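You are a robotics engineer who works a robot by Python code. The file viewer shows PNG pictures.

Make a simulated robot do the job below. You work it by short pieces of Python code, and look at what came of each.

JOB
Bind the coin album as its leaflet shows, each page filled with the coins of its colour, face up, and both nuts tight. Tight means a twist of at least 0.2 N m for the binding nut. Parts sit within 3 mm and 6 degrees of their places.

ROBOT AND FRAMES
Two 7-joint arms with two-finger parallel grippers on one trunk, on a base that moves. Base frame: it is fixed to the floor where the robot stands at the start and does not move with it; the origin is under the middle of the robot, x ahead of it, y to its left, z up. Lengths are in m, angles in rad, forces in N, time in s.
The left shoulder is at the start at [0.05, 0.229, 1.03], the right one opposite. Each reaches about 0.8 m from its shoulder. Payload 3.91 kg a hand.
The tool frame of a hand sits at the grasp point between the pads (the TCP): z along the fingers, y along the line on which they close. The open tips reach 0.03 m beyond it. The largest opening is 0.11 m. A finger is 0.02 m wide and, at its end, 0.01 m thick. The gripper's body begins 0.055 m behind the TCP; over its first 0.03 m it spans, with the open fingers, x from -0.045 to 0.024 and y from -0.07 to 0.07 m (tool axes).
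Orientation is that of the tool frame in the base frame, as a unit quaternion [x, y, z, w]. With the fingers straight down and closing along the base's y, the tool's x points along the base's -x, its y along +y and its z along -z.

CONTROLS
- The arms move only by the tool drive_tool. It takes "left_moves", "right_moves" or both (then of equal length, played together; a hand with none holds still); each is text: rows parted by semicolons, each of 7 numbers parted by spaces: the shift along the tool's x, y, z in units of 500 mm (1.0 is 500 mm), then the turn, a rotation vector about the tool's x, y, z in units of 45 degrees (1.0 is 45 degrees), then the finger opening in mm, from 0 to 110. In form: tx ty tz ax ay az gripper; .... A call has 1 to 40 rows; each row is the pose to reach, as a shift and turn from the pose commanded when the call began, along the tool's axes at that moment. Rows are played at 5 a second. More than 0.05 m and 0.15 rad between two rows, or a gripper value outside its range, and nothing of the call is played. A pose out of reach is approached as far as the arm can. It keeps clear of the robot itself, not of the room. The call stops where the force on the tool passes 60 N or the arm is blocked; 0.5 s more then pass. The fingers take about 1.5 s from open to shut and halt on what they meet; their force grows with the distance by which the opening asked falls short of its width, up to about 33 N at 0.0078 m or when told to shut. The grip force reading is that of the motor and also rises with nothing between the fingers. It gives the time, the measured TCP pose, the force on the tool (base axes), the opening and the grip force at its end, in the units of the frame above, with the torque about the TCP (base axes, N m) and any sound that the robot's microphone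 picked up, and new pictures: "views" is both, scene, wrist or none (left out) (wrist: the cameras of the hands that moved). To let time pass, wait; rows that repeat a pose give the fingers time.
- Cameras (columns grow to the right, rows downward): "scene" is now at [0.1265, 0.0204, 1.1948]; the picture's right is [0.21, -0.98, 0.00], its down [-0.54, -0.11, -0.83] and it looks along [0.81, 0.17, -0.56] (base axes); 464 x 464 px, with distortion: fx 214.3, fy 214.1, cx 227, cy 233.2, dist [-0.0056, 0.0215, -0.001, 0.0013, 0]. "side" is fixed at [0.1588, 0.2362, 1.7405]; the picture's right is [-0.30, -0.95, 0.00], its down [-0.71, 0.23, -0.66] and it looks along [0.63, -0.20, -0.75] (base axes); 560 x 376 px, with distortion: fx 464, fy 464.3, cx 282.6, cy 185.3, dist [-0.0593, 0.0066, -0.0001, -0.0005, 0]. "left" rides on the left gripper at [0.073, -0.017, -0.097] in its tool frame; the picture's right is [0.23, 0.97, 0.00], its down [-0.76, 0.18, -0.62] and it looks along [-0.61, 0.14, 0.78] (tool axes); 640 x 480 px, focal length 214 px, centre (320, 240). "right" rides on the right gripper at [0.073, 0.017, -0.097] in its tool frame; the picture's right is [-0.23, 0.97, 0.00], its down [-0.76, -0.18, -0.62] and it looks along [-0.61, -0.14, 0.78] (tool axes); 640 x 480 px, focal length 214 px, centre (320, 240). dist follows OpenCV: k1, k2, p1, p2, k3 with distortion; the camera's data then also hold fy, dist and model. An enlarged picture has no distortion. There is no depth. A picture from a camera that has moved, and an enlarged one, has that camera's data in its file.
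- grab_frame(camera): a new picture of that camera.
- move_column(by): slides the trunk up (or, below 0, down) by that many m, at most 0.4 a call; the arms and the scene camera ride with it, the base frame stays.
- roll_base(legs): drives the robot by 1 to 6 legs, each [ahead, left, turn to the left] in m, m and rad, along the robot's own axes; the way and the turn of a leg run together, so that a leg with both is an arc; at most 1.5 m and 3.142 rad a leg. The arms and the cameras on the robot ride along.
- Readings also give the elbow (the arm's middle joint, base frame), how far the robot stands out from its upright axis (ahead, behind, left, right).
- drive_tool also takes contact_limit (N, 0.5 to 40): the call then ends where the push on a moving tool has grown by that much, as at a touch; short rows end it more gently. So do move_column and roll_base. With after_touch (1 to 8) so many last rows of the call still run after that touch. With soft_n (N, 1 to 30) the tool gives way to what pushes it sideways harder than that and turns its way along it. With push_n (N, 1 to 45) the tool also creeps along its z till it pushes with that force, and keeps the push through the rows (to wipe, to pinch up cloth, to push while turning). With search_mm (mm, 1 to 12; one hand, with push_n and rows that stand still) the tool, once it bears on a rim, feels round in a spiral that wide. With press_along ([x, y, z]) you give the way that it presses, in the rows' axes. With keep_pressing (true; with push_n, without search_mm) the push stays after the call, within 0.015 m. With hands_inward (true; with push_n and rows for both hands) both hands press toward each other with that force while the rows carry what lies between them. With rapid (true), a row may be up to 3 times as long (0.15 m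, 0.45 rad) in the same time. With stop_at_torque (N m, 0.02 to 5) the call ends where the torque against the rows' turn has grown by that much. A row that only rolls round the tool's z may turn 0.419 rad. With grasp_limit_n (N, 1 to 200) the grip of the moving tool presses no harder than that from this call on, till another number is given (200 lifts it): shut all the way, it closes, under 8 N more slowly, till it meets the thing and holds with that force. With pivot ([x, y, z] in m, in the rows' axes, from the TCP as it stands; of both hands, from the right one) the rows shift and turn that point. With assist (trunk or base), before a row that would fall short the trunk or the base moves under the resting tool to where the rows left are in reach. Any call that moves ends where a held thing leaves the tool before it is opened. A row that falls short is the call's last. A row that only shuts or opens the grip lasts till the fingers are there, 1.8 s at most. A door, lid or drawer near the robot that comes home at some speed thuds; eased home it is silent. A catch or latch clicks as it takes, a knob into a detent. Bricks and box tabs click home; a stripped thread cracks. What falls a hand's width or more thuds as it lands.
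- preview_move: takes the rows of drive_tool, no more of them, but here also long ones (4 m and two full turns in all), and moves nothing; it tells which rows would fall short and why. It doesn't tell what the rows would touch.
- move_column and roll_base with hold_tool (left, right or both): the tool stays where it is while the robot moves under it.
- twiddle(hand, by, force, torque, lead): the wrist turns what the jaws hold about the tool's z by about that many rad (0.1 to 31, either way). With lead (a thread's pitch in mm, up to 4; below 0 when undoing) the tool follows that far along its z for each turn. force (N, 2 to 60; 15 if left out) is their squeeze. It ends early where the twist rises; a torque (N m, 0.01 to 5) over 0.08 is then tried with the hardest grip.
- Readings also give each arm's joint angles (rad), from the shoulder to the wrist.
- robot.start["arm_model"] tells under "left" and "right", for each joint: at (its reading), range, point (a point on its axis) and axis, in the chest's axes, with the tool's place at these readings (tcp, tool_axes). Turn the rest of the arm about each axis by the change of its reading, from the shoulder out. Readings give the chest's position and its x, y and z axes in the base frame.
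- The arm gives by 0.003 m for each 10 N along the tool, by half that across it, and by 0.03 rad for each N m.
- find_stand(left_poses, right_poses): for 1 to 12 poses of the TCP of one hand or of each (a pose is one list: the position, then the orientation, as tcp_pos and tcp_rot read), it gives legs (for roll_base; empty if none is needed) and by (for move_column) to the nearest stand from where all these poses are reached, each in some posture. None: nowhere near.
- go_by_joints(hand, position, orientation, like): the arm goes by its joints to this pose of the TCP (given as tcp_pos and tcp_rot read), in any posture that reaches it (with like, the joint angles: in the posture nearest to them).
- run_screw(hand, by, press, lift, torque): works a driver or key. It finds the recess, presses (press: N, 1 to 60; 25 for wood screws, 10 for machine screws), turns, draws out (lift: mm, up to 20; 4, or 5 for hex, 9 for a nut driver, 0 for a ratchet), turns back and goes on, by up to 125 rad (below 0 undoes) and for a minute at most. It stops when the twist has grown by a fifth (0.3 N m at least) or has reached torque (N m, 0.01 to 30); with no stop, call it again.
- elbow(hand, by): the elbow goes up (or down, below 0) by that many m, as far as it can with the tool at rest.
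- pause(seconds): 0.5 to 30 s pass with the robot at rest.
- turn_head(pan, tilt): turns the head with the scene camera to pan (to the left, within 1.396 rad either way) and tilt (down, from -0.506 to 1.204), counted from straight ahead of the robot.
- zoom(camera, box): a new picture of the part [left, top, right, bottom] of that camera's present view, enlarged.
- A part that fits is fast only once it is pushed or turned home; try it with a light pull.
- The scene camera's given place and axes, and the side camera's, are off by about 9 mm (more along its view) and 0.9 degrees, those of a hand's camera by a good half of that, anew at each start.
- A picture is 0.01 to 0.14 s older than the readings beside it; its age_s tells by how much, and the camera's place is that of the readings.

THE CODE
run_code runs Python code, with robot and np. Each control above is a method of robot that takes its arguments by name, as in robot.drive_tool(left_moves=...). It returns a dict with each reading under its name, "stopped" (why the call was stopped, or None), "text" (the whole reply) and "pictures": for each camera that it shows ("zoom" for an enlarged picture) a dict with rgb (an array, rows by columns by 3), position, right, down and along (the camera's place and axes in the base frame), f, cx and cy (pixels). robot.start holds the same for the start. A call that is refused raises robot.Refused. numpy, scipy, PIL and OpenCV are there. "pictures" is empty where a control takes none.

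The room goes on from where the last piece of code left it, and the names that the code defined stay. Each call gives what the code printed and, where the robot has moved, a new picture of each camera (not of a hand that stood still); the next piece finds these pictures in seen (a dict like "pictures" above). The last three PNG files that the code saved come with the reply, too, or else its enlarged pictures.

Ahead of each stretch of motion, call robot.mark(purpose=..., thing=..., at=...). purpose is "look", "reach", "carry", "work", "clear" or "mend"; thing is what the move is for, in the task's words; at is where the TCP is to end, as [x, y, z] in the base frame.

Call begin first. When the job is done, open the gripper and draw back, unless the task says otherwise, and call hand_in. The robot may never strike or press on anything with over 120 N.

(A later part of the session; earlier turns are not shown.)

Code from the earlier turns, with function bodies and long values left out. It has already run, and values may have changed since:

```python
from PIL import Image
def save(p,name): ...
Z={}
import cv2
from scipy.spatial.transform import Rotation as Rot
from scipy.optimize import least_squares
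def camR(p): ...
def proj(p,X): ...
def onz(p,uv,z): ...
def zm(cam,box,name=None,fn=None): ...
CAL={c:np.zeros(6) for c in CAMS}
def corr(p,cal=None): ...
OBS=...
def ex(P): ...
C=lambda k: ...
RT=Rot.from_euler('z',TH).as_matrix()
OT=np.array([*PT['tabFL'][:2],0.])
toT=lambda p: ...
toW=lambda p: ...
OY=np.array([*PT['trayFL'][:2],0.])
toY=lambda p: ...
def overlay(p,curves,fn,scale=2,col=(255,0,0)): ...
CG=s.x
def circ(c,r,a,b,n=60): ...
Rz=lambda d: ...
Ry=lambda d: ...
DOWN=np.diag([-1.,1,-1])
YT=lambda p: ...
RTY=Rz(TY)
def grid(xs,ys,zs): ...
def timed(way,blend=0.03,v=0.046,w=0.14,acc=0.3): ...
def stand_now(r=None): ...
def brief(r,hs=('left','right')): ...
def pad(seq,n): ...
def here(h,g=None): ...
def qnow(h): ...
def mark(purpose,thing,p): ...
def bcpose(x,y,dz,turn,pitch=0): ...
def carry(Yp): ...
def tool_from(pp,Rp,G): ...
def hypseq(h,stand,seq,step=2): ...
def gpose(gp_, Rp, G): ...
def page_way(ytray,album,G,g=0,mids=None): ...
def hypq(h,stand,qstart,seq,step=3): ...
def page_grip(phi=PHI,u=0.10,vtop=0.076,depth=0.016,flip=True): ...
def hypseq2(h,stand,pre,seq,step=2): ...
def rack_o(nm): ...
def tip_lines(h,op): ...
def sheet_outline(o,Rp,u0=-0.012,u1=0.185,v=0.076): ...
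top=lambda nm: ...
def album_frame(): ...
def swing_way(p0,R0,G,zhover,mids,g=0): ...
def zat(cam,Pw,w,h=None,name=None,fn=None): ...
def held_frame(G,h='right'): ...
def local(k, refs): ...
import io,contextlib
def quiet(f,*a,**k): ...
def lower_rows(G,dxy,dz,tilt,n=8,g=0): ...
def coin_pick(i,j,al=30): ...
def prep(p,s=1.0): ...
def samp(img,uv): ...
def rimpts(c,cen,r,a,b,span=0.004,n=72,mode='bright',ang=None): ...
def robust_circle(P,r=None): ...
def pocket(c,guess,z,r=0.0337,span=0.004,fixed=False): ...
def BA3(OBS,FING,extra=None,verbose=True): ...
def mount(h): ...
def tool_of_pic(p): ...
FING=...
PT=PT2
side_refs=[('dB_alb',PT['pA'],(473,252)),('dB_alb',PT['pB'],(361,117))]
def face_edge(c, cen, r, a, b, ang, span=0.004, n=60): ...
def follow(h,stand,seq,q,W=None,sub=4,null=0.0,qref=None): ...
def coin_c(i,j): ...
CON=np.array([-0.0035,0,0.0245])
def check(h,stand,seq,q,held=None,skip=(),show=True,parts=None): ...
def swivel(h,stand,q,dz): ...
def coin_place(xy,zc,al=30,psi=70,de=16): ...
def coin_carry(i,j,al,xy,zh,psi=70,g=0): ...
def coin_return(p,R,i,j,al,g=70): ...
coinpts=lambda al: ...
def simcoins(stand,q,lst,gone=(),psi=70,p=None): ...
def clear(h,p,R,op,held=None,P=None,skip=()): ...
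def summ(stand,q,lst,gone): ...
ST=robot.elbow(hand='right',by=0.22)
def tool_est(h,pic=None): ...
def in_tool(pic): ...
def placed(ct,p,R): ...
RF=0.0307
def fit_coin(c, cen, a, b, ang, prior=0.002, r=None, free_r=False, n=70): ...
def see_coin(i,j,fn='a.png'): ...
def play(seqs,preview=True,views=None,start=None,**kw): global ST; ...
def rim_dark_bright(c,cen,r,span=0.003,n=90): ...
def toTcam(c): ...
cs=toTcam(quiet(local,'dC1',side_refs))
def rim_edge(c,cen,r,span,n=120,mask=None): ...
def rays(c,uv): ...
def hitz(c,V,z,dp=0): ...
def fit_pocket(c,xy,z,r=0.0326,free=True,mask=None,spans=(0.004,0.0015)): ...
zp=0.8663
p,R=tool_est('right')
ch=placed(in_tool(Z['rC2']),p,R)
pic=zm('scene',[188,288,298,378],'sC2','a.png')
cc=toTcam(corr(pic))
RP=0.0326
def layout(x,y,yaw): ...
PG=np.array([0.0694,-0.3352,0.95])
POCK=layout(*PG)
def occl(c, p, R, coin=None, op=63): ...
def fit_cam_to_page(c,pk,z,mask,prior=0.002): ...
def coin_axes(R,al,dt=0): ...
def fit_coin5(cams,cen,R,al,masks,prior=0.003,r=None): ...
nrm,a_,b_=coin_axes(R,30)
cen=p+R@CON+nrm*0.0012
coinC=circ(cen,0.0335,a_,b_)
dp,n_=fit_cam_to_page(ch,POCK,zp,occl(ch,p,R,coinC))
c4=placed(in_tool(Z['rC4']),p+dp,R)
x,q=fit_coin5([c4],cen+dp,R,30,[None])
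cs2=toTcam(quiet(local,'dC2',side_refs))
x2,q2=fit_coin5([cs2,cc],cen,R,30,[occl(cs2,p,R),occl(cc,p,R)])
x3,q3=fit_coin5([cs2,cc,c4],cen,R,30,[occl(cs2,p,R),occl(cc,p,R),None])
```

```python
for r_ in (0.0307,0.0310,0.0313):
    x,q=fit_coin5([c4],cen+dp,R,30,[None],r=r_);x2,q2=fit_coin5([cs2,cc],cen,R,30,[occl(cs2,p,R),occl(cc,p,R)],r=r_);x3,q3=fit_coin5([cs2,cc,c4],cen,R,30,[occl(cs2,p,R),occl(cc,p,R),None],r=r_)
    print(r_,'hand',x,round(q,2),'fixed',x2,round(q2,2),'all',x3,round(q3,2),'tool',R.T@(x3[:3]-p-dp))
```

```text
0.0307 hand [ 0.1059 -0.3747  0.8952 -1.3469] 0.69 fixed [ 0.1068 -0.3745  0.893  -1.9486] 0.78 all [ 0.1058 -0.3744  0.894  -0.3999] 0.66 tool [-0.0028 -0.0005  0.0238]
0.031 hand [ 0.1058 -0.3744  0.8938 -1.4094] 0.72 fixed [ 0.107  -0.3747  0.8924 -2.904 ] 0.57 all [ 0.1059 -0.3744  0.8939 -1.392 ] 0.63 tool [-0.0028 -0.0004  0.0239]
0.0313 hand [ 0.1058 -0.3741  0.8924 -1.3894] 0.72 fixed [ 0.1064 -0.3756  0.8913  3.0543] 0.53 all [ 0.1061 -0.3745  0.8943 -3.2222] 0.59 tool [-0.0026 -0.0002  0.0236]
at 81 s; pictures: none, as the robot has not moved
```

```python
RF=0.031
psi=70;ph=np.array([np.cos(np.radians(psi)),np.sin(np.radians(psi)),0])
face=np.array([0.1062,-0.3745,0.8936]);tgt=np.r_[POCK[0],0.876]+0.0015*ph;d=tgt-face;print(d)
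rows=[(p+np.r_[d[:2]*min(1,s*2),d[2]*s],R,0) for s in (0.25,0.5,0.72,0.88,1.0)]
r=play({'right':rows},start={'right':(p,R)},contact_limit=2.5,views='none');brief(ST,['right'])
def look_place(al,z=None,pk=None,fn='a.png',fixed=True):
    z=z or zp;pk=POCK if pk is None else pk
    big=zm('right',[160,60,480,300],'lp_big');p,R=tool_est('right',big);ch=placed(in_tool(big),p,R)
    nrm,a_,b_=coin_axes(R,al);cen=p+R@CON+nrm*0.0012
    dp,n_=fit_cam_to_page(ch,pk,z,occl(ch,p,R,circ(cen,0.0338,a_,b_)))
    c4=placed(in_tool(zm('right',[260,172,396,274],'lp_coin')),p+dp,R);x,q=fit_coin5([c4],cen+dp,R,al,[None])
    overlay(c4,[circ(x[:3],RF,*coin_axes(R,al,x[3])[1:])]+[circ(np.r_[xy,z],RP,np.eye(3)[0],np.eye(3)[1]) for xy in pk],fn,scale=1)
    print('hand: offset',np.round(dp*1000,1),n_,'coin',x,round(q,2),'in tool',np.round(R.T@(x[:3]-p-dp)*1000,1))
    x2=None
    if fixed:
        s_=toTcam(quiet(local,[k for k in ['lp_side'] if zat('side',toW(cen),93,name=k)][0],side_refs));h_=toTcam(corr(zat('scene',toW(cen),70,name='lp_scene')))
        x2,q2=fit_coin5([s_,h_],cen+dp,R,al,[occl(s_,p,R),occl(h_,p,R)],r=0.0307);print('fixed: coin',x2,round(q2,2))
    return p,R,dp,x,x2
p,R,dp,x,x2=look_place(30);print('target',tgt);save(Z['lp_side'],'b.png');save(Z['lp_scene'],'c.png')
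```

```text
[ 0.0024  0.0023 -0.0176]
t 82.2 stopped: stopped in row 5 (right hand): the force on the tool changed by as much as was asked; the commanded pose now lies on the row's line, as far along as the tool got stand [-0.331 -0.273 11.618  1.247]
right T [ 0.1036 -0.3838  0.8983] z [ 0.2397  0.6509 -0.7203] w 0.0625 gf 10.3 F [-0.1  0.7  1.2] M [-0.02  0.05 -0.01] q [1.25, 1.178, -1.955, 2.0, -1.908, 0.26, -0.138] elb [-0.05 -0.73  1.2 ]
>> right joints allow a turn about the tool's z of: [3.316, -3.84]
>> stopped in row 5 (right hand): the force on the tool changed by as much as was asked; the commanded pose now lies on the row's line, as far along as the tool got
hand: offset [ 0.6 -1.6  1.6] 260 coin [ 0.1084 -0.3721  0.8796 -1.017 ] 0.62 in tool [-3.2 -0.6 24.2]
fixed: coin [ 0.1092 -0.3719  0.8796 -3.2198] 0.74
target [ 0.1086 -0.3722  0.876 ]
at 82 s; pictures: scene, right, side, a.png, b.png, c.png
```

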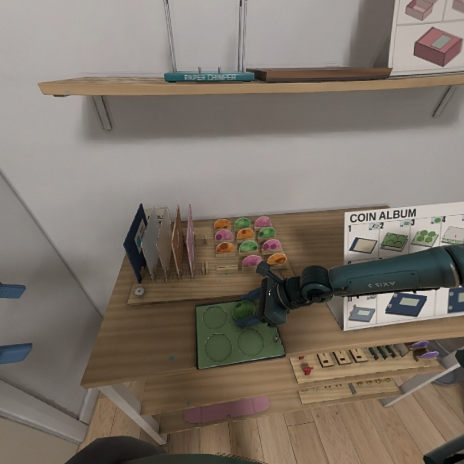

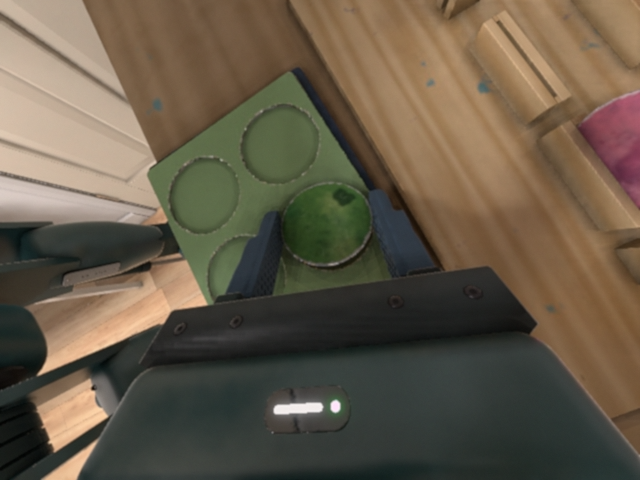

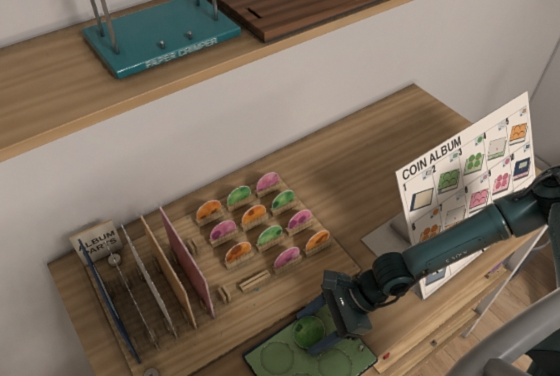

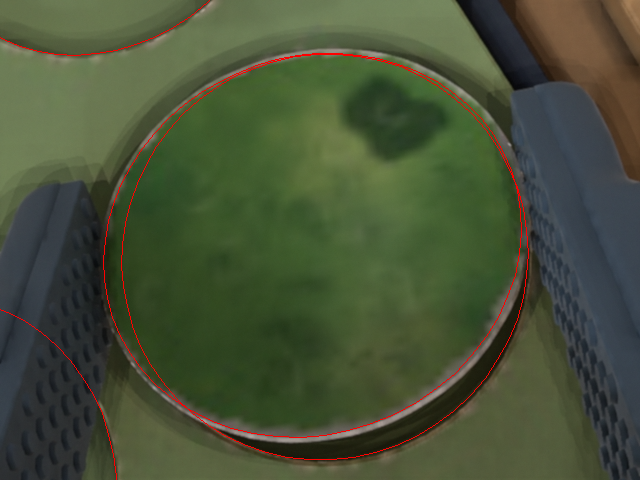

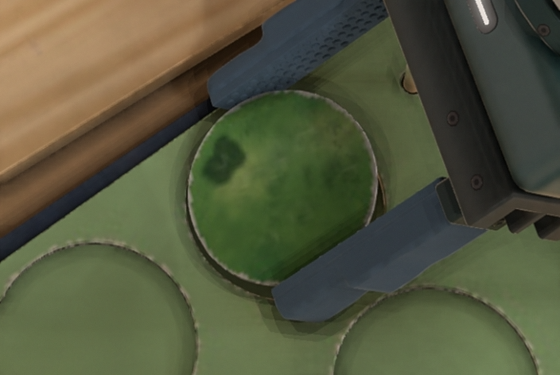

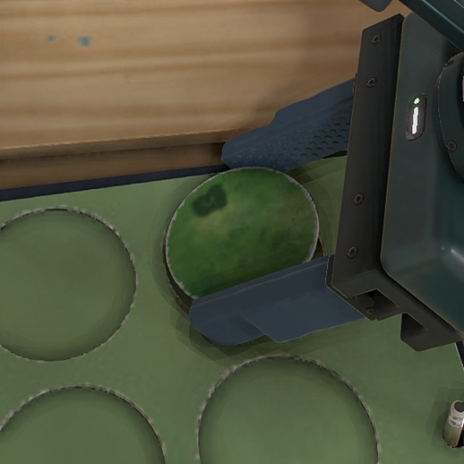

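```python
pic=zat('left',toW(x[:3]),60,name='lC1');cl=toTcam(corr(pic));save(pic,'a.png')
pp=p+dp
fl=[grid([xx],[s*0.0312],[0.03,0.0])@R.T+pp for s in(-1,1) for xx in(-.01,.01)]
overlay(cl,fl+[circ(x[:3],RF,*coin_axes(R,30,x[3])[1:])]+[circ(np.r_[xy,zp],RP,np.eye(3)[0],np.eye(3)[1]) for xy in POCK],'b.png',scale=1)
for k,fn in [('lp_scene','c.png')]:
    overlay(toTcam(corr(Z[k])),[grid([-.01,.01],[s*0.0412],[0.03])@R.T+pp for s in(-1,1)]+[grid([xx],[s*0.0412],[0.03,0.0])@R.T+pp for s in(-1,1) for xx in(-.01,.01)],fn,scale=2)
print(grid([-.01],[-.0412,-.0312,.0312,.0412],[0.03])@R.T+pp)
```

```text
[[ 0.07   -0.359   0.8706]
 [ 0.0794 -0.3624  0.8706]
 [ 0.138  -0.3838  0.8708]
 [ 0.1474 -0.3873  0.8708]]
at 82 s; pictures: a.png, b.png, c.png
```

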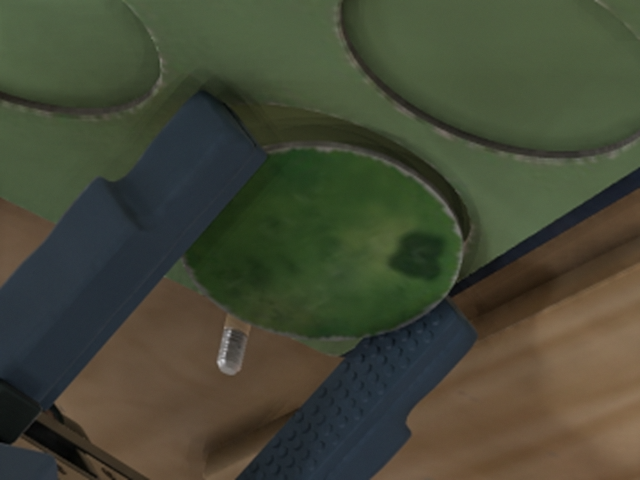

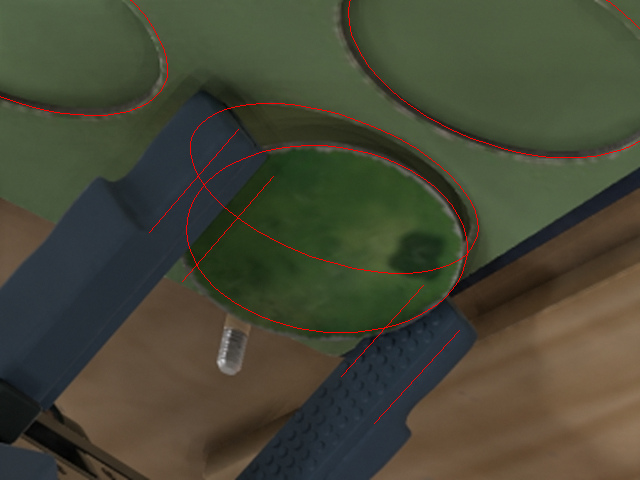

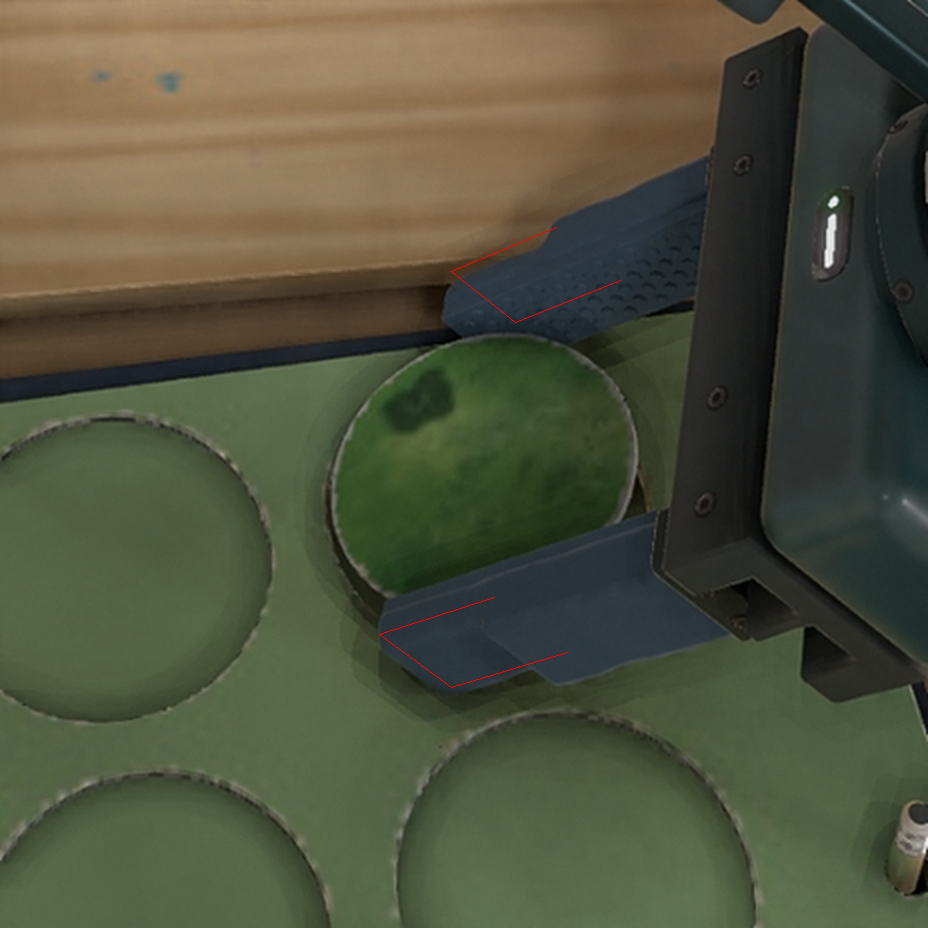

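```python
rows=[(p-0.001*ph,R,0)]+[(p-0.001*ph-[0,0,dz],R,0) for dz in (0.001,0.002,0.003,0.0036)]
r=play({'right':rows},start={'right':(p,R)},contact_limit=2.5,views='none');brief(ST,['right'])
p,R,dp,x,x2=look_place(30);print('target',tgt)
pic=zat('left',toW(x[:3]),60,name='lC2',fn='b.png');save(Z['lp_scene'],'c.png')
```

```text
t 83.5 stopped: stopped in row 4 (right hand): the force on the tool changed by as much as was asked; the commanded pose now lies on the row's line, as far along as the tool got stand [-0.331 -0.272 11.613  1.247]
right T [ 0.1015 -0.3858  0.8981] z [ 0.2429  0.6512 -0.719 ] w 0.0625 gf 10.3 F [0.2 0.2 0.7] M [ 0.01  0.03 -0.02] q [1.246, 1.183, -1.953, 2.005, -1.913, 0.26, -0.138] elb [-0.06 -0.73  1.2 ]
>> right joints allow a turn about the tool's z of: [3.316, -3.84]
>> stopped in row 4 (right hand): the force on the tool changed by as much as was asked; the commanded pose now lies on the row's line, as far along as the tool got
hand: offset [ 0.5 -1.5  0.5] 261 coin [ 0.107  -0.3732  0.8796 -1.21  ] 0.65 in tool [-3.1 -0.6 24.1]
fixed: coin [ 0.1076 -0.3725  0.8806 -3.7794] 0.77
target [ 0.1086 -0.3722  0.876 ]
at 84 s; pictures: scene, side, a.png, b.png, c.png
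```

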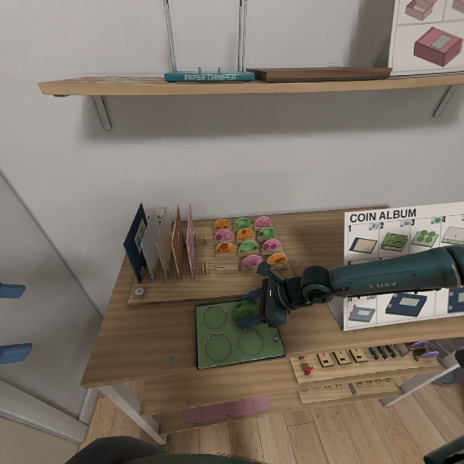

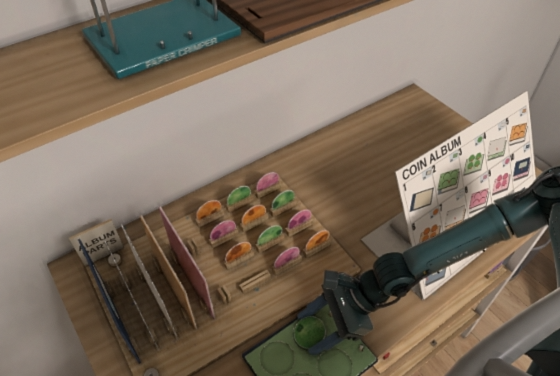

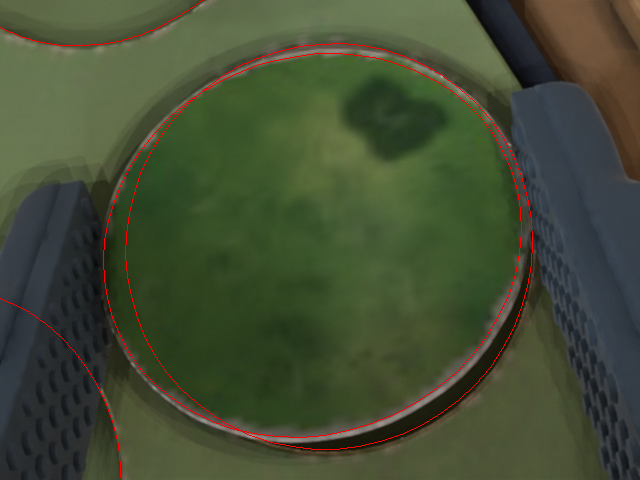

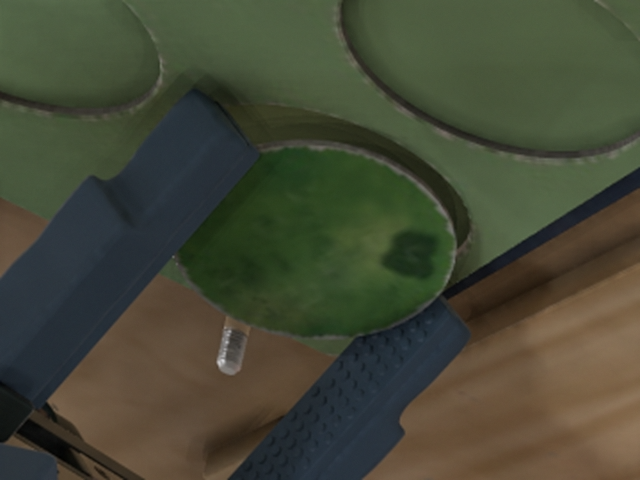

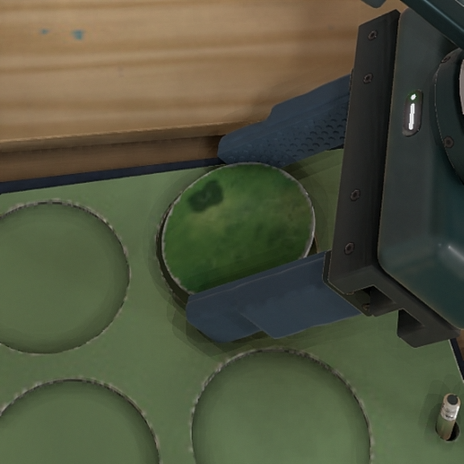

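```python
d=np.array([0.0011,0.0006,0.0008]);p1=p+d
mark('clear','green coin',p1+[0,0,0.035])
rows=[(p1,R,0),(p1,R,0),(p1,R,69),(p1,R,69),(p1+[0,0,0.008],R,69),(p1+[0,0,0.022],R,70),(p1+[0,0,0.035],R,70)]
r=play({'right':rows},start={'right':(p,R)});brief(ST,['right'])
zm('right',[260,172,396,274],'rC5','a.png');zat('side',toW([0.108,-0.3736,0.866]),93,name='dC5',fn='b.png');zat('left',toW([0.108,-0.3736,0.866]),60,name='lC5',fn='c.png')
```

```text
t 85.5 stopped: None stand [-0.331 -0.273 11.613  1.247]
right T [ 0.1037 -0.385   0.9334] z [ 0.2429  0.6512 -0.719 ] w 0.0694 gf 0.1 F [-0.5 -0.3 -0.4] M [ 0.04  0.03 -0.01] q [1.316, 1.237, -1.92, 2.08, -1.833, 0.346, -0.169] elb [-0.07 -0.74  1.21]
>> right joints allow a turn about the tool's z of: [3.142, -3.491]
at 85 s; pictures: scene, right, side, a.png, b.png, c.png
```

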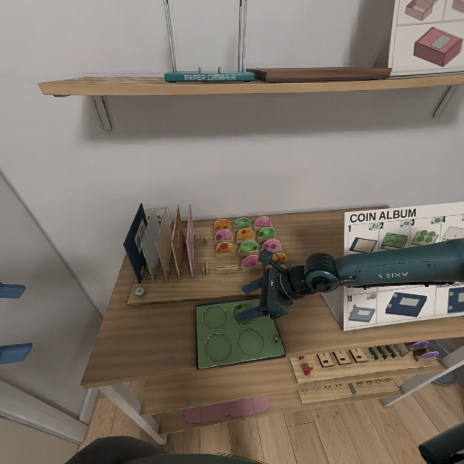

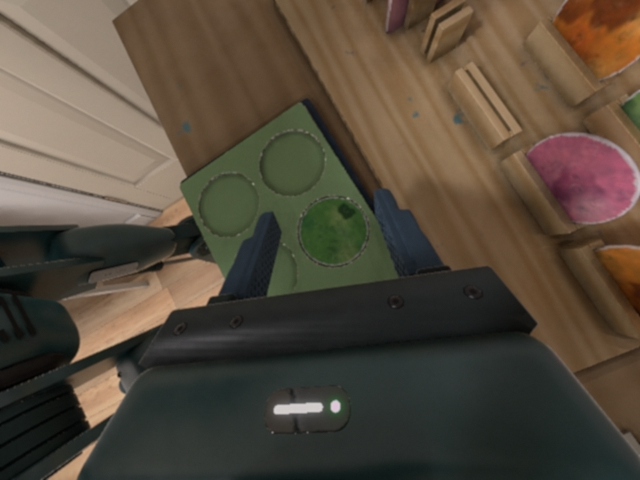

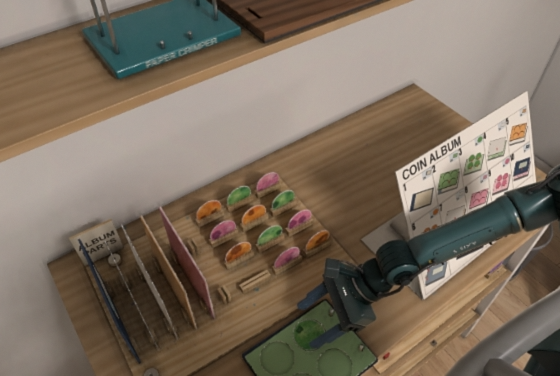

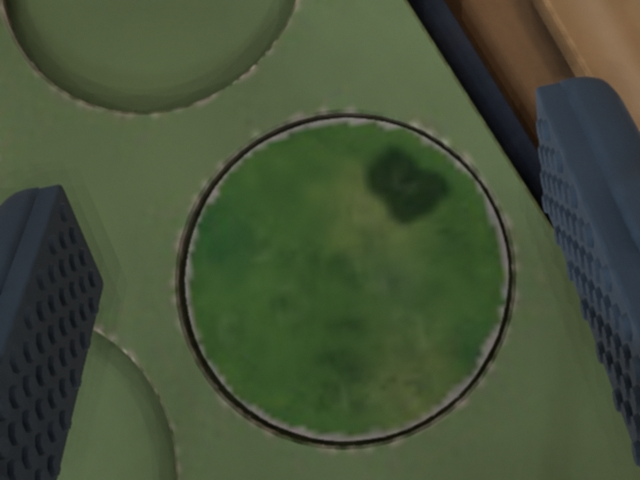

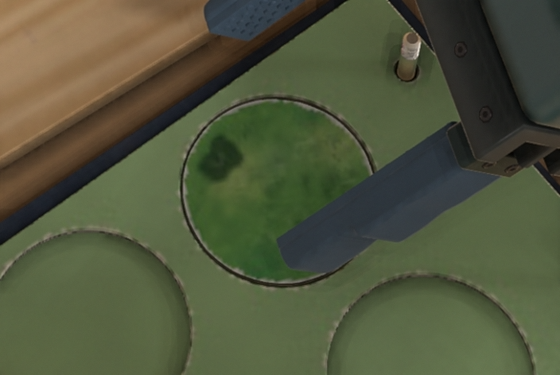

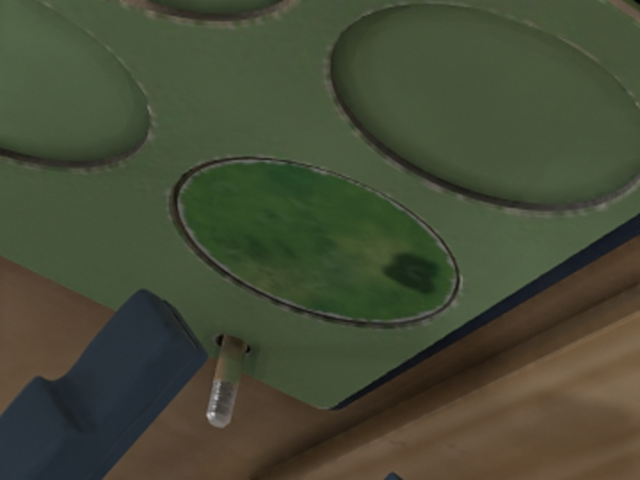

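```python
pw,Rw=tool_est('right');pw=toW(pw);Rw=RT@Rw;hw=ST['right_gripper_width']/2
FING2=[f for f in FING if not (f[0]=='r0b' and f[1]==203)]+[('lC5',142,290,pw,Rw,-1,-1,hw+0.009),('lC5',207,355,pw,Rw,1,-1,hw),('dC5',288,268,pw,Rw,1,-1,hw+0.009),('dC5',277,237,pw,Rw,1,-1,hw),('dC5',205,8,pw,Rw,1,1,hw+0.009),
 ('rC5',62,186,*tool_of_pic(Z['rC5']),1,-1,hw),('rC5',102,285,*tool_of_pic(Z['rC5']),-1,-1,hw),('rC5',537,88,*tool_of_pic(Z['rC5']),1,1,hw)]
def ex2(P): return ex(P)+[(P[n][2]-0.8652)/0.0007 for n in('l1','l2','l3','l4')]
cal,PT2=BA3(OBS,FING2,ex2)
for n in ['pA','pB','l1','l2','l4','trayFR','trayFL','spot1','tabspot','gFarTop','pFarTop','oHoleU','nut1']: print(n,toT(PT2[n]),np.round((PT2[n]-PT[n])@RT*1000,1))
```

```text
rms 0.5732451797300708 [0.0092 0.0294] [(('postN', 'lA_bc'), [0.5, 2.4]), (('gNearTop', 'dA_pages'), [0.0, 3.2]), (('pNearTop', 'dA_pages'), [0.3, 2.5]), (('fing', 'r0a'), [0.0, 2.7]), (('fing', 's0a'), [-2.1, 0.2]), (('fing', 'lC5'), [0.2, 2.0])]
scene [ 0.007  -0.0028  0.0133  0.0033  0.0064  0.0029]
side [ 0.0063  0.0036  0.006   0.004  -0.0006 -0.0116]
left [-0.0002  0.0018 -0.0056 -0.0056 -0.0015 -0.0003]
right [-0.0026 -0.0021 -0.0041 -0.0054 -0.0037 -0.0035]
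left [0.182 0.447 1.143] [-0. -0. -0.  0. -0.  0.]
left [0.365 0.241 1.183] [ 0.1  0.3 -0.7 -0.6 -1.  -0.6]
left [0.504 0.1   1.123] [-0.1 -0.4 -0.6  1.7 -1.2  0.4]
left [ 0.573 -0.218  1.354] [ 0.2 -0.2 -0.4  2.8 -1.7 -0.4]
left [ 0.905 -0.167  1.075] [-0.2  1.  -0.  -1.3 -0.5 -0. ]
right [ 0.316 -0.126  1.279] [ 0.7  0.9  0.8 -3.9  0.6 -0.7]
right [0.394 0.065 1.449] [-0.1  0.9 -0.4 -0.9  0.3 -0.9]
right [0.489 0.11  1.015] [ 0.  -1.3 -0.6  1.  -1.1 -0.7]
right [0.52  0.032 1.055] [ 0. -0.  0.  0. -0. -0.]
right [0.67  0.196 1.193] [ 0.4 -0.1 -0.5  0.8  0.7  1.1]
scene [ 0.12  -0.038  1.194] [ 0.4 -0.2  0.2  0.5  0.1 -1. ]
scene [0.126 0.02  1.195] [-0.3  0.1 -0.7 -0.3  0.7  1.2]
scene [0.175 0.048 1.356] [ 0.2 -0.   0.7  0.1 -0.2  0.1]
side [0.159 0.236 1.74 ] [ 0.  0.  0.  0. -0. -0.]
pA [ 0.0281 -0.4227  0.8895] [0.1 0.2 2.2]
pB [ 0.1168 -0.4233  0.8905] [-0.2  0.2  2.1]
l1 [-0.0009 -0.4047  0.865 ] [0.1 0.2 2.8]
l2 [ 0.1464 -0.4064  0.865 ] [-0.6  0.4  3.2]
l4 [ 0.0011 -0.2376  0.8651] [ 0.2 -0.6  2.1]
trayFR [ 0.1604 -0.5548  0.8669] [0.1 0.3 1.3]
trayFL [ 0.1801 -0.0568  0.8677] [-0.1 -0.7  1.4]
spot1 [ 0.2507 -0.3448  0.8676] [-0.3 -0.1  1.5]
tabspot [ 0.0246 -0.1884  0.8572] [ 0.2 -0.5  1.2]
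gFarTop [ 0.4377 -0.2861  1.0209] [-0.9 -0.1  1.3]
pFarTop [ 0.439  -0.2463  1.0209] [-0.9 -0.3  1.3]
oHoleU [ 0.2562 -0.2016  0.9896] [-0.3 -0.4  1.2]
nut1 [ 0.21   -0.0865  0.8799] [-0.3 -0.7  1.5]
at 85 s; pictures: none, as the robot has not moved
```

```python
best=None
for yf in (0.0,0.0005,0.001,0.0015):
    F3=[(k,u,v,p_,R_,sx,sy,h+(yf if Z[k]['cam'] in('left','right') and k!='lC5' else 0)) for k,u,v,p_,R_,sx,sy,h in FING2]
    buf=io.StringIO()
    with contextlib.redirect_stdout(buf): cal,PT2=BA3(OBS,F3,ex2)
    print(yf,buf.getvalue().split('\n')[0][:38],'R',cal['right'],'L',cal['left'][:3],'lin',PT2['l2'][2].round(4),'tray',PT2['spot1'][2].round(4),'post',PT2['pB'][2].round(4),'table',PT2['tabspot'][2].round(4))
    if yf==0.001: best=(cal,PT2,F3)
```

```text
0.0 rms 0.5732451797300708 [0.0092 0.0294] R [-0.0026 -0.0021 -0.0041 -0.0054 -0.0037 -0.0035] L [-0.0002  0.0018 -0.0056] lin 0.865 tray 0.8676 post 0.8905 table 0.8572
0.0005 rms 0.5701206031491045 [0.0093 0.0295] R [-0.0026 -0.0021 -0.0056 -0.0065 -0.0038 -0.0033] L [-0.0003  0.0017 -0.0066] lin 0.865 tray 0.868 post 0.8906 table 0.8577
0.001 rms 0.5775109266759377 [0.0094 0.0296] R [-0.0026 -0.0021 -0.007  -0.0076 -0.0039 -0.003 ] L [-0.0005  0.0017 -0.0076] lin 0.865 tray 0.8685 post 0.8907 table 0.8581
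0.0015 rms 0.5931832156344092 [0.0095 0.0296] R [-0.0026 -0.0022 -0.0085 -0.0087 -0.0041 -0.0027] L [-0.0006  0.0017 -0.0086] lin 0.8651 tray 0.8688 post 0.8908 table 0.8585
at 85 s; pictures: none, as the robot has not moved
```

```python
cal,PT,FING=best;CAL.update(cal);OT[2]=0.0025;OY[2]=0.0025
side_refs=[('dB_alb',PT['pA'],(473,252)),('dB_alb',PT['pB'],(361,117))]
for n in ['pA','pB','l2','trayFR','trayFL','spot1','tabspot','gFarTop','pFarTop','oFarTop','oHoleU','nut1']: print(n,toT(PT[n]),toY(PT[n]))
cs=toTcam(quiet(local,'dC1',side_refs));cc=toTcam(corr(Z['sC2']))
for z in (0.8655,0.8667,0.868):
    print(z,[np.round(fit_pocket(cs,POCK[k],z)[:3],4) for k in (0,1,2)],[np.round(fit_pocket(cc,POCK[k],z)[:3],4) for k in (1,2,3)])
c4=in_tool(Z['lp_coin']);Rid=np.eye(3)
x,q=fit_coin5([c4],np.array([-0.001,0,0.022]),Rid,30,[None]);print('coin in tool at the touch',x,q,'corner drop',(x[0]+0.01)*0.694+(0.03-x[2])*0.72)
c=toTcam(local('rC1',[('rC0',PT['spot1'],(313,137)),('rC0',PT['spot4'],(369,53))]))
x,r_,q,uv=fit_coin(c,coin_c(0,0)-RTY[:,0]*0.0012,RTY[:,1],RTY[:,2],(-10,190));print('coin 00 face',x,'model',coin_c(0,0)-RTY[:,0]*0.0012)
```

```text
pA [ 0.0276 -0.4225  0.8872] [-0.1363 -0.3712  0.8872]
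pB [ 0.1166 -0.4231  0.8882] [-0.0473 -0.3683  0.8882]
l2 [ 0.1465 -0.4063  0.8625] [-0.0181 -0.3503  0.8625]
trayFR [ 0.1601 -0.5548  0.8651] [ 0.0014 -0.4982  0.8651]
trayFL [ 0.1801 -0.0559  0.866 ] [0.0017 0.0011 0.866 ]
spot1 [ 0.2507 -0.3444  0.866 ] [ 0.0836 -0.2844  0.866 ]
tabspot [ 0.024  -0.1878  0.8556] [-0.1491 -0.1368  0.8556]
gFarTop [ 0.4379 -0.2858  1.02  ] [ 0.2684 -0.2185  1.02  ]
pFarTop [ 0.4393 -0.2458  1.02  ] [ 0.2681 -0.1785  1.02  ]
oFarTop [ 0.4408 -0.2063  1.0199] [ 0.2681 -0.1388  1.0199]
oHoleU [ 0.2553 -0.2012  0.9887] [ 0.0825 -0.1411  0.9887]
nut1 [ 0.2101 -0.0856  0.8782] [ 0.0328 -0.0274  0.8782]
0.8655 [array([ 0.1079, -0.3734,  0.0326]), array([ 0.1067, -0.2955,  0.0326]), array([ 0.0321, -0.3746,  0.0327])] [array([ 0.1071, -0.2952,  0.0325]), array([ 0.0324, -0.3745,  0.0327]), array([ 0.0311, -0.2966,  0.0327])]
0.8667 [array([ 0.1075, -0.373 ,  0.0326]), array([ 0.1063, -0.2952,  0.0325]), array([ 0.0318, -0.3742,  0.0326])] [array([ 0.1064, -0.2952,  0.0325]), array([ 0.0318, -0.3742,  0.0326]), array([ 0.0306, -0.2966,  0.0326])]
0.868 [array([ 0.1071, -0.3726,  0.0325]), array([ 0.1059, -0.2949,  0.0325]), array([ 0.0315, -0.3738,  0.0326])] [array([ 0.1057, -0.2952,  0.0324]), array([ 0.0313, -0.374 ,  0.0325]), array([ 0.0301, -0.2965,  0.0325])]
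coin in tool at the touch [-0.0014 -0.0004  0.0214 -1.4262] 0.6527777777777778 corner drop 0.01212785924722213
   rC1 local fix mrad [1.  1.2 1.1] spread [0.  0.3 0. ]
coin 00 face [ 0.2651 -0.3496  0.8968] model [ 0.2642 -0.3491  0.898 ]
at 85 s; pictures: none, as the robot has not moved
```

```python
zp=0.8667;CG[0]=0.099
def coin_c(i,j): return YT([CG[0]+i*CG[4],CG[1]-j*CG[5],0.8975])
def fit_page(cams,PG0,z,masks=None,spans=(0.005,0.0025,0.0012),freez=False):
    x=np.r_[PG0,z]
    for sp in spans:
        V=[[rays(c,rim_edge(c,np.r_[xy,x[3]],RP,sp,mask=masks[i] if masks else None)) for xy in layout(*x[:3])] for i,c in enumerate(cams)]
        f=lambda y:np.r_[np.concatenate([(np.linalg.norm(hitz(c,v,y[3])[:,:2]-xy,axis=1)-RP)/0.0002 for c,Vc in zip(cams,V) for v,xy in zip(Vc,layout(*y[:3]))]),(y[3]-z)/(0.002 if freez else 1e-5)]
        x=least_squares(f,x,loss='cauchy',x_scale=[.001,.001,1,.001]).x
    return x,int(np.sum(np.abs(f(x)[:-1])<2))
x,n_=fit_page([cs,cc],PG,zp,freez=True);print(x,n_);PG=x[:3];POCK=layout(*PG)
def shifted(c,dp): q=dict(c);q['position']=c['position']+dp;return q
def fit_coin3(cams,cen,R,al,dt,masks):
    x=np.array(cen,float);n=72;t=np.linspace(0,2*np.pi,n,endpoint=False);nrm,a,b=coin_axes(R,al,dt)
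    for span in (0.0035,0.002,0.0012):
        V=[]
        for c,m in zip(cams,masks):
            Pc=x+RF*(np.outer(np.cos(t),a)+np.outer(np.sin(t),b));uv=face_edge(c,x,RF,a,b,(0,360-360/n),span=span,n=n);H,W_=c['rgb'].shape[:2];u0=proj(c,Pc)
            V.append(rays(c,uv[~m(Pc)&(u0[:,0]>12)&(u0[:,0]<W_-12)&(u0[:,1]>12)&(u0[:,1]<H-12)]))
        def f(x):
            return np.r_[np.concatenate([(np.linalg.norm(c['position']+v*(((x-c['position'])@nrm)/(v@nrm))[:,None]-x,axis=1)-RF)/0.0003 for c,v in zip(cams,V)]),(x-cen)/0.003]
        x=least_squares(f,x,loss='cauchy',x_scale=0.001).x
    e=f(x)[:-3];return x,np.mean(np.abs(e)<1.5),[len(v) for v in V]
def measure_hover(al,pics,p,R,z):
    nrm,a_,b_=coin_axes(R,al)
    ct=in_tool(pics['coin']);xt,q=fit_coin5([ct],CON+R.T@nrm*0.0013,np.eye(3),al,[None])
    cen=p+R@xt[:3];ch=placed(in_tool(pics['big']),p,R)
    dp,nh=fit_cam_to_page(ch,POCK,z,occl(ch,p,R,circ(cen,0.0338,a_,b_)))
    xh=cen+dp;cams=[];ms=[];info=[]
    for k in ('side','scene','left'):
        c=toTcam(corr(pics[k]));m=occl(c,p+dp*(nh>100),R,circ(cen+dp*(nh>100),0.0338,a_,b_))
        d_,n_=fit_cam_to_page(c,POCK,z,m,prior=0.001);c=shifted(c,d_);info.append((k,np.round(d_*1000,1).tolist(),n_))
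        if n_>40: cams.append(c);ms.append(occl(c,p+dp*(nh>100),R))
    xf,qf,ns=fit_coin3(cams,xh if nh>100 else cen,R,al,xt[3],ms)
    print('in tool',np.round(xt[:3]*1000,1),'tilt',round(xt[3],1),'q',round(q,2),'| hand',xh,nh,np.round(dp*1000,1),'| fixed',xf,round(qf,2),ns);print('  ',info)
    return xt,xh,nh,xf,qf,cams
pics={'coin':Z['lp_coin'],'big':Z['lp_big'],'side':Z['lp_side'],'scene':Z['lp_scene'],'left':Z['lC2']}
out=measure_hover(30,pics,p-[0,0,0.0025],R,zp);print(POCK[0])
```

```text
[ 0.0692 -0.3348  0.892   0.8663] 630
in tool [-1.5 -0.4 21.5] tilt -1.3 q 0.67 | hand [ 0.1068 -0.3728  0.8801] 243 [ 0.4 -0.5  0.6] | fixed [ 0.107  -0.3726  0.8809] 0.63 [44, 30, 42]
   [('side', [-0.3, 0.0, 0.8], 86), ('scene', [-0.7, 0.1, 1.6], 163), ('left', [-0.8, 1.2, 1.6], 102)]
[ 0.1079 -0.3732]
at 85 s; pictures: none, as the robot has not moved
```

```python
zp=0.8665
GONE=['c00']
def safe(h,seq,held=None,skip=(),lim=None):
    check(h,stand_now(),seq,qnow(h),held=held,skip=list(skip)+GONE)
    lim=lim or {};bad=[n for n,(d,k,i) in check.best.items() if d<lim.get(n,{'fing':0.002,'held':0.004,'cam':0.006,'body':0.008}.get(n,0.02))]
    if bad: print('TOO CLOSE',bad)
    return not bad
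def goto_coin(i,j,al,colour,first=None,start=None):
    p,R=start or tool_est('right');p0,R0_=(first[-1][0],first[-1][1]) if first else (p,R)
    seq=timed(coin_return(p0,R0_,i,j,al),blend=0.02)
    if not safe('right',seq[2:],skip=['c%d%d'%(i,j)]): return None
    if first is None: mark('reach',colour+' coin',coin_pick(i,j,al)[0])
    r=play({'right':(first or [])+seq},start={'right':(p,R)},views='none');brief(ST,['right']);return r
def coin_return(p,R,i,j,al,g=70):
    cp,cR=coin_pick(i,j,al);pre=cp-cR[:,2]*0.05
    rv=Rot.from_matrix(cR@R.T).as_rotvec();Ri=lambda s:Rot.from_rotvec(rv*s).as_matrix()@R
    tip=p+R@CON;ct=pre+cR@CON
    W=[(p,R,g),(np.r_[tip[:2],max(tip[2]+0.012,0.92)]-Ri(0.05)@CON,Ri(0.05),g)]
    if i>0: s=0.95-0.12*i;W.append((np.array([0.23,(tip[1]+ct[1]*2)/3,0.975])-Ri(s)@CON,Ri(s),g));W.append((pre-cR[:,2]*0.025,cR,g))
    else: W.append((pre-cR[:,2]*0.02,cR,g))
    W.append((pre,cR,g));return W
r=goto_coin(1,1,30,'green')
if r is not None: p,R,cc_,q=see_coin(1,1)
```

```text
18 rows; err 0.0; marg 0.43 j4@0; fing 17 c10@17; body 69 c01@17; cam 104 c01@17; wrist 80 leaflet@0; arm 80 leaflet@0 | elb [ 0.03 -0.64  1.26]
t 89.8 stopped: None stand [-0.331 -0.272 11.613  1.246]
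right T [ 0.2902 -0.4311  0.9586] z [ 0.4968 -0.0227 -0.8675] w 0.0694 gf 0.1 F [-1.1  0.1  0.5] M [0.02 0.   0.01] q [1.651, 0.784, -2.086, 1.607, -2.1, 0.916, -1.789] elb [ 0.03 -0.65  1.26]
>> right joints allow a turn about the tool's z of: [5.585, -1.396]
coin 1 1 offset mm [ 1.9 -0.5 -0.8] fit 0.61
at 90 s; pictures: scene, right, side, a.png
```

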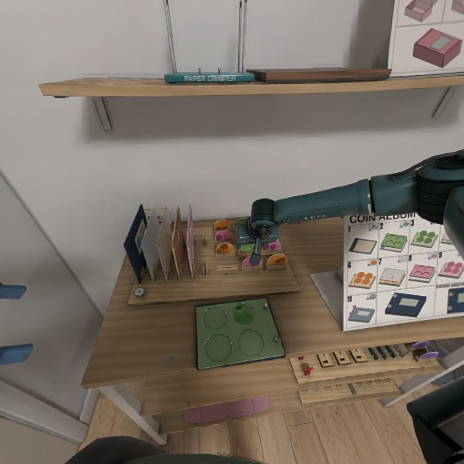

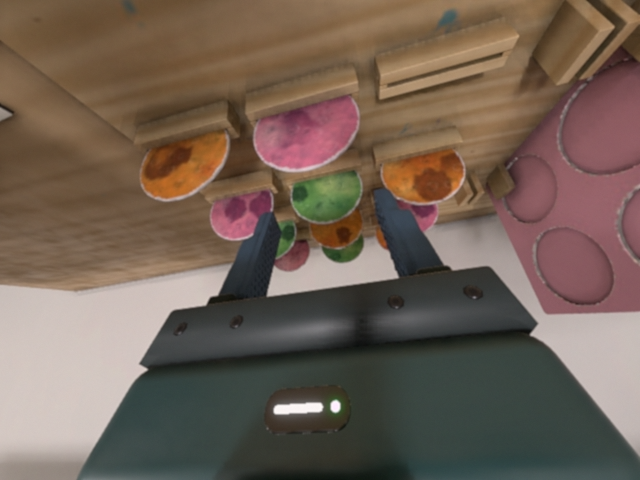

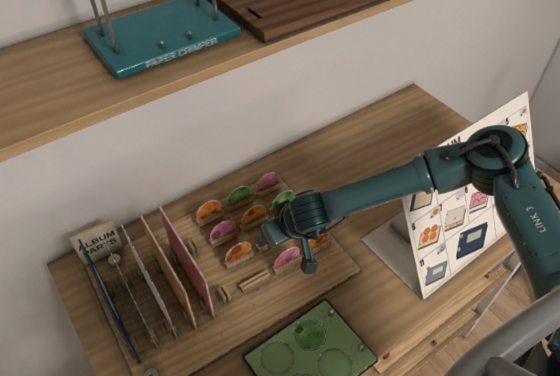

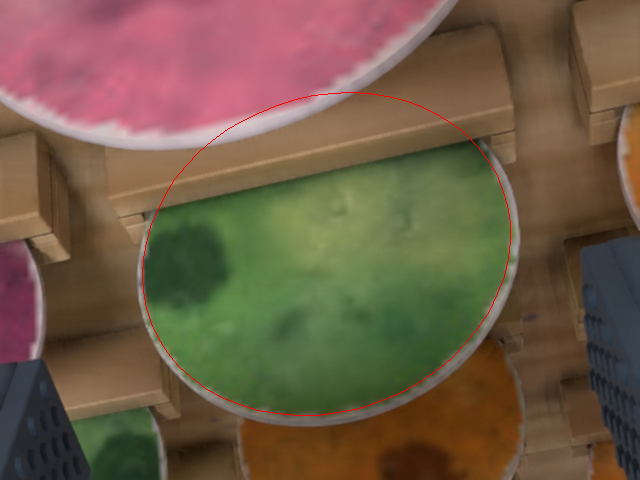

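```python
PSI=70
def hover_pics():
    big=zm('right',[160,60,480,300],'h_big');p,R=tool_est('right',big);cen=p+R@CON
    mid=np.r_[PG[:2],zp];tc=toW((cen+mid)/2)
    pics={'big':big,'coin':zm('right',[260,172,396,274],'h_coin'),'side':zat('side',tc,130,name='h_side'),'scene':zat('scene',tc,84,name='h_scene'),'left':zat('left',tc,90,name='h_left')}
    return pics,p,R
def show_fit(out,R,al,z):
    xt,xh,nh,xf,qf,cams=out;ims=[]
    for c in cams:
        overlay(c,[circ(xf,RF,*coin_axes(R,al,xt[3])[1:])]+[circ(np.r_[xy,z],RP,np.eye(3)[0],np.eye(3)[1]) for xy in POCK],'t.png',scale=1);im=Image.open('t.png');ims.append(im.resize((int(im.width*400/im.height),400)))
    W_=Image.new('RGB',(sum(i.width for i in ims),400));x0=0
    for i in ims: W_.paste(i,(x0,0));x0+=i.width
    import os;os.remove('t.png');W_.save('b.png')
def take_coin(i,j,al,k,colour,p,R,cc_):
    global HOV
    m=coin_c(i,j);v=m-(p+R@[0.073,0.017,-0.1]);v/=np.linalg.norm(v);d=cc_-m;cc_=m+d-0.5*v*(v@d)
    if np.linalg.norm(d)>0.005: print('offset too large');return None
    cR=coin_pick(i,j,al)[1];cp=cc_-cR@CON
    seq=timed([(p,R,70),(cp-cR[:,2]*0.035,cR,70,0.5),(cp,cR,70,0.35)],blend=0.008)+[(cp,cR,0)]
    mark('reach',colour+' coin',cp)
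    r=play({'right':seq},start={'right':(p,R)},grasp_limit_n=12,views='none')
    if r is None: return None
    print('grip',ST['right_gripper_width'],ST['right_grip_force'],ST['right_wrist_force'],ST['stopped'])
    if ST['stopped'] or abs(ST['right_gripper_width']-0.0626)>0.0015: return None
    nm='c%d%d'%(i,j);GONE.append(nm)
    W=coin_carry(i,j,al,POCK[k],zp+0.021,PSI);W[0]=(cp,cR,0);W[1]=(cp+[0,0,0.028],cR,0,0.5)
    seq=timed(W,blend=0.015)
    if not safe('right',[(p_,R_,63) for p_,R_,g in seq[2:]],held=coinpts(al),skip=['album','table'],lim={'fing':0.001}): return None
    mark('carry',colour+' coin',W[-1][0])
    r=play({'right':seq},start={'right':(cp,cR)},views='none')
    if r is None: return None
    brief(ST,['right']);pics,p,R=hover_pics();out=measure_hover(al,pics,p,R,zp);show_fit(out,R,al,zp);save(pics['big'],'a.png');print('pocket',POCK[k])
    HOV=(p,R,out,k,al,colour);return HOV
h=take_coin(1,1,30,1,'green',p,R,cc_)
```

```text
grip 0.0622 10.1 [-0.1, -0.4, -0.1] None
20 rows; err 0.0; marg 0.49 j4@16; fing 24 c12@0; body 52 tray@19; cam 104 c01@0; wrist 122 tray@19; held 22 c01@2; arm 85 leaflet@0 | elb [-0.03 -0.7   1.16]
t 96.8 stopped: None stand [-0.331 -0.272 11.613  1.251]
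right T [ 0.101  -0.3088  0.9068] z [ 0.234   0.6544 -0.719 ] w 0.0622 gf 10.1 F [-0.4 -0.4  0. ] M [-0.03 -0.02 -0.02] q [1.066, 0.995, -1.695, 2.007, -2.229, 0.449, 0.204] elb [-0.03 -0.7   1.16]
>> right joints allow a turn about the tool's z of: [3.84, -4.014]
in tool [-1.6 -0.4 23.6] tilt 0.4 q 0.75 | hand [ 0.1063 -0.2941  0.8911] 49 [ 0.7 -0.9  1.2] | fixed [ 0.1063 -0.2944  0.8913] 0.88 [24, 41]
   [('side', [-1.2, 1.5, 5.7], 25), ('scene', [-0.5, 0.1, 1.3], 157), ('left', [-1.0, 2.5, 2.2], 168)]
pocket [ 0.1066 -0.2952]
at 97 s; pictures: scene, right, side, b.png, a.png
```

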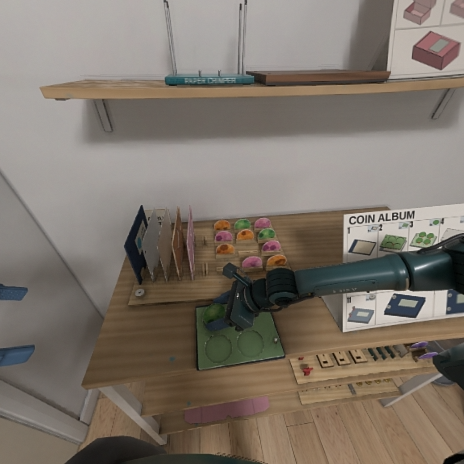

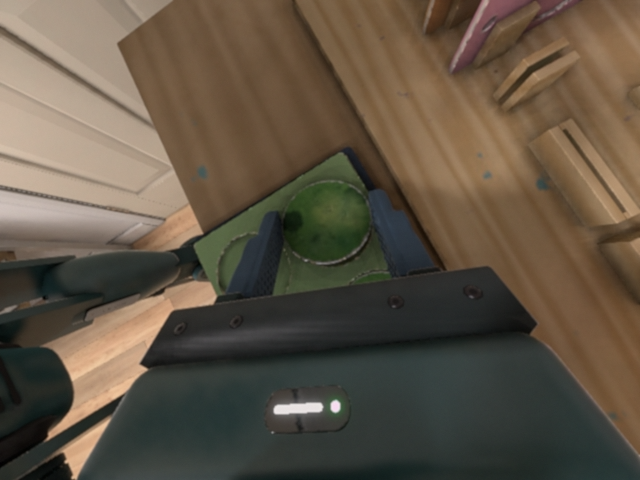

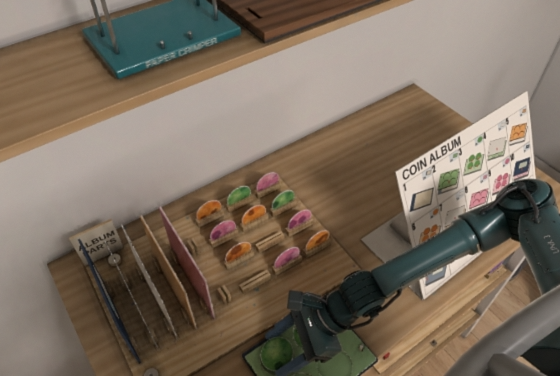

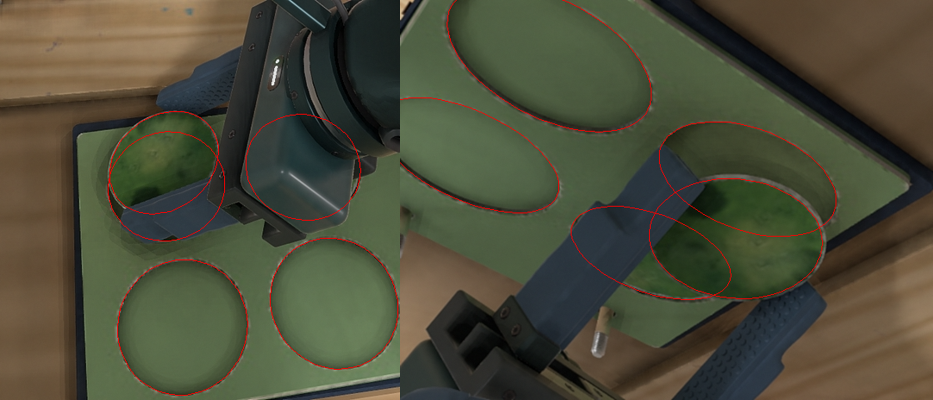

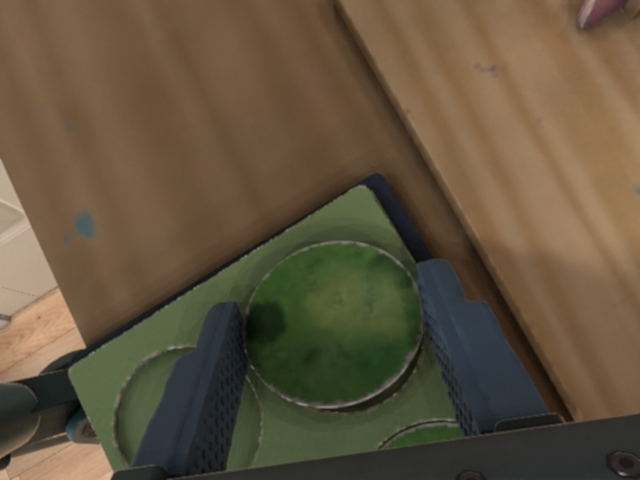

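```python
def drop_coin():
    global REL
    p,R,out,k,al,colour=HOV;xt,xh,nh,xf,qf,cams=out
    face=(xh+xf)/2 if nh>100 else (xf if nh<30 or np.linalg.norm(xh-xf)>0.001 else 0.7*xf+0.3*xh)
    if np.linalg.norm(xh-xf)>0.0022 and nh>100 or qf<0.4: print('estimates disagree');return False
    ph=np.array([np.cos(np.radians(PSI)),np.sin(np.radians(PSI)),0])
    drop=-(R@(np.array([-0.01,xt[1],0.03])-xt[:3]))[2]
    tgt=np.r_[POCK[k],zp+drop+0.0025]+0.0011*ph;d=tgt-face;print('move',np.round(d*1000,1))
    if np.linalg.norm(d[:2])>0.006: return False
    p1=p+d
    rows=[(p+np.r_[d[:2]*min(1,s*1.6),d[2]*s],R,0) for s in (0.35,0.7,0.92,1.0,1.0)]+[(p1,R,69.5)]
    mark('carry',colour+' coin',p1)
    r=play({'right':rows},start={'right':(p,R)},views='none')
    if r is None: return False
    print('F',ST['right_wrist_force'],ST['stopped'],ST['right_gripper_width']);REL=(p1,R)
    return seated(k)
def seated(k,fn='c.png',hand=True):
    cen=np.r_[POCK[k],zp];p,R=tool_est('right');cams=[];ms=[]
    for cam,w in (('scene',84),('left',90)):
        c=toTcam(corr(zat(cam,toW((cen+np.r_[PG[:2],zp])/2),w,name='s_'+cam)));m=occl(c,p,R,op=70)
        d_,n_=fit_cam_to_page(c,POCK,zp,m,prior=0.001);cams.append(shifted(c,d_));ms.append(m)
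    x,q,ns=fit_coin3(cams,cen,Ry(90)@Ry(-30)@DOWN,30,0,ms);e=(x-cen)*1000
    print('seat',k,'offset mm',np.round(e,1),'q',round(q,2),ns)
    a=zm('right',[255,165,405,278]) if hand else Z['s_scene'];b=zat('left',toW(cen),50)
    ims=[Image.fromarray(a['rgb']),Image.fromarray(b['rgb'])];W_=Image.new('RGB',(sum(i.width for i in ims),480));W_.paste(ims[0],(0,0));W_.paste(ims[1],(ims[0].width,0));W_.save(fn)
    return np.linalg.norm(e[:2])<1.3 and abs(e[2])<1.0
ok=drop_coin();print(ok)
```

```text
move [  0.7   0.1 -11.8]
F [-0.6, 0.4, -0.6] None 0.0694
seat 1 offset mm [ 0.  -0.8 -1.2] q 0.66 [34, 53]
False
at 98 s; pictures: scene, right, side, c.png
```

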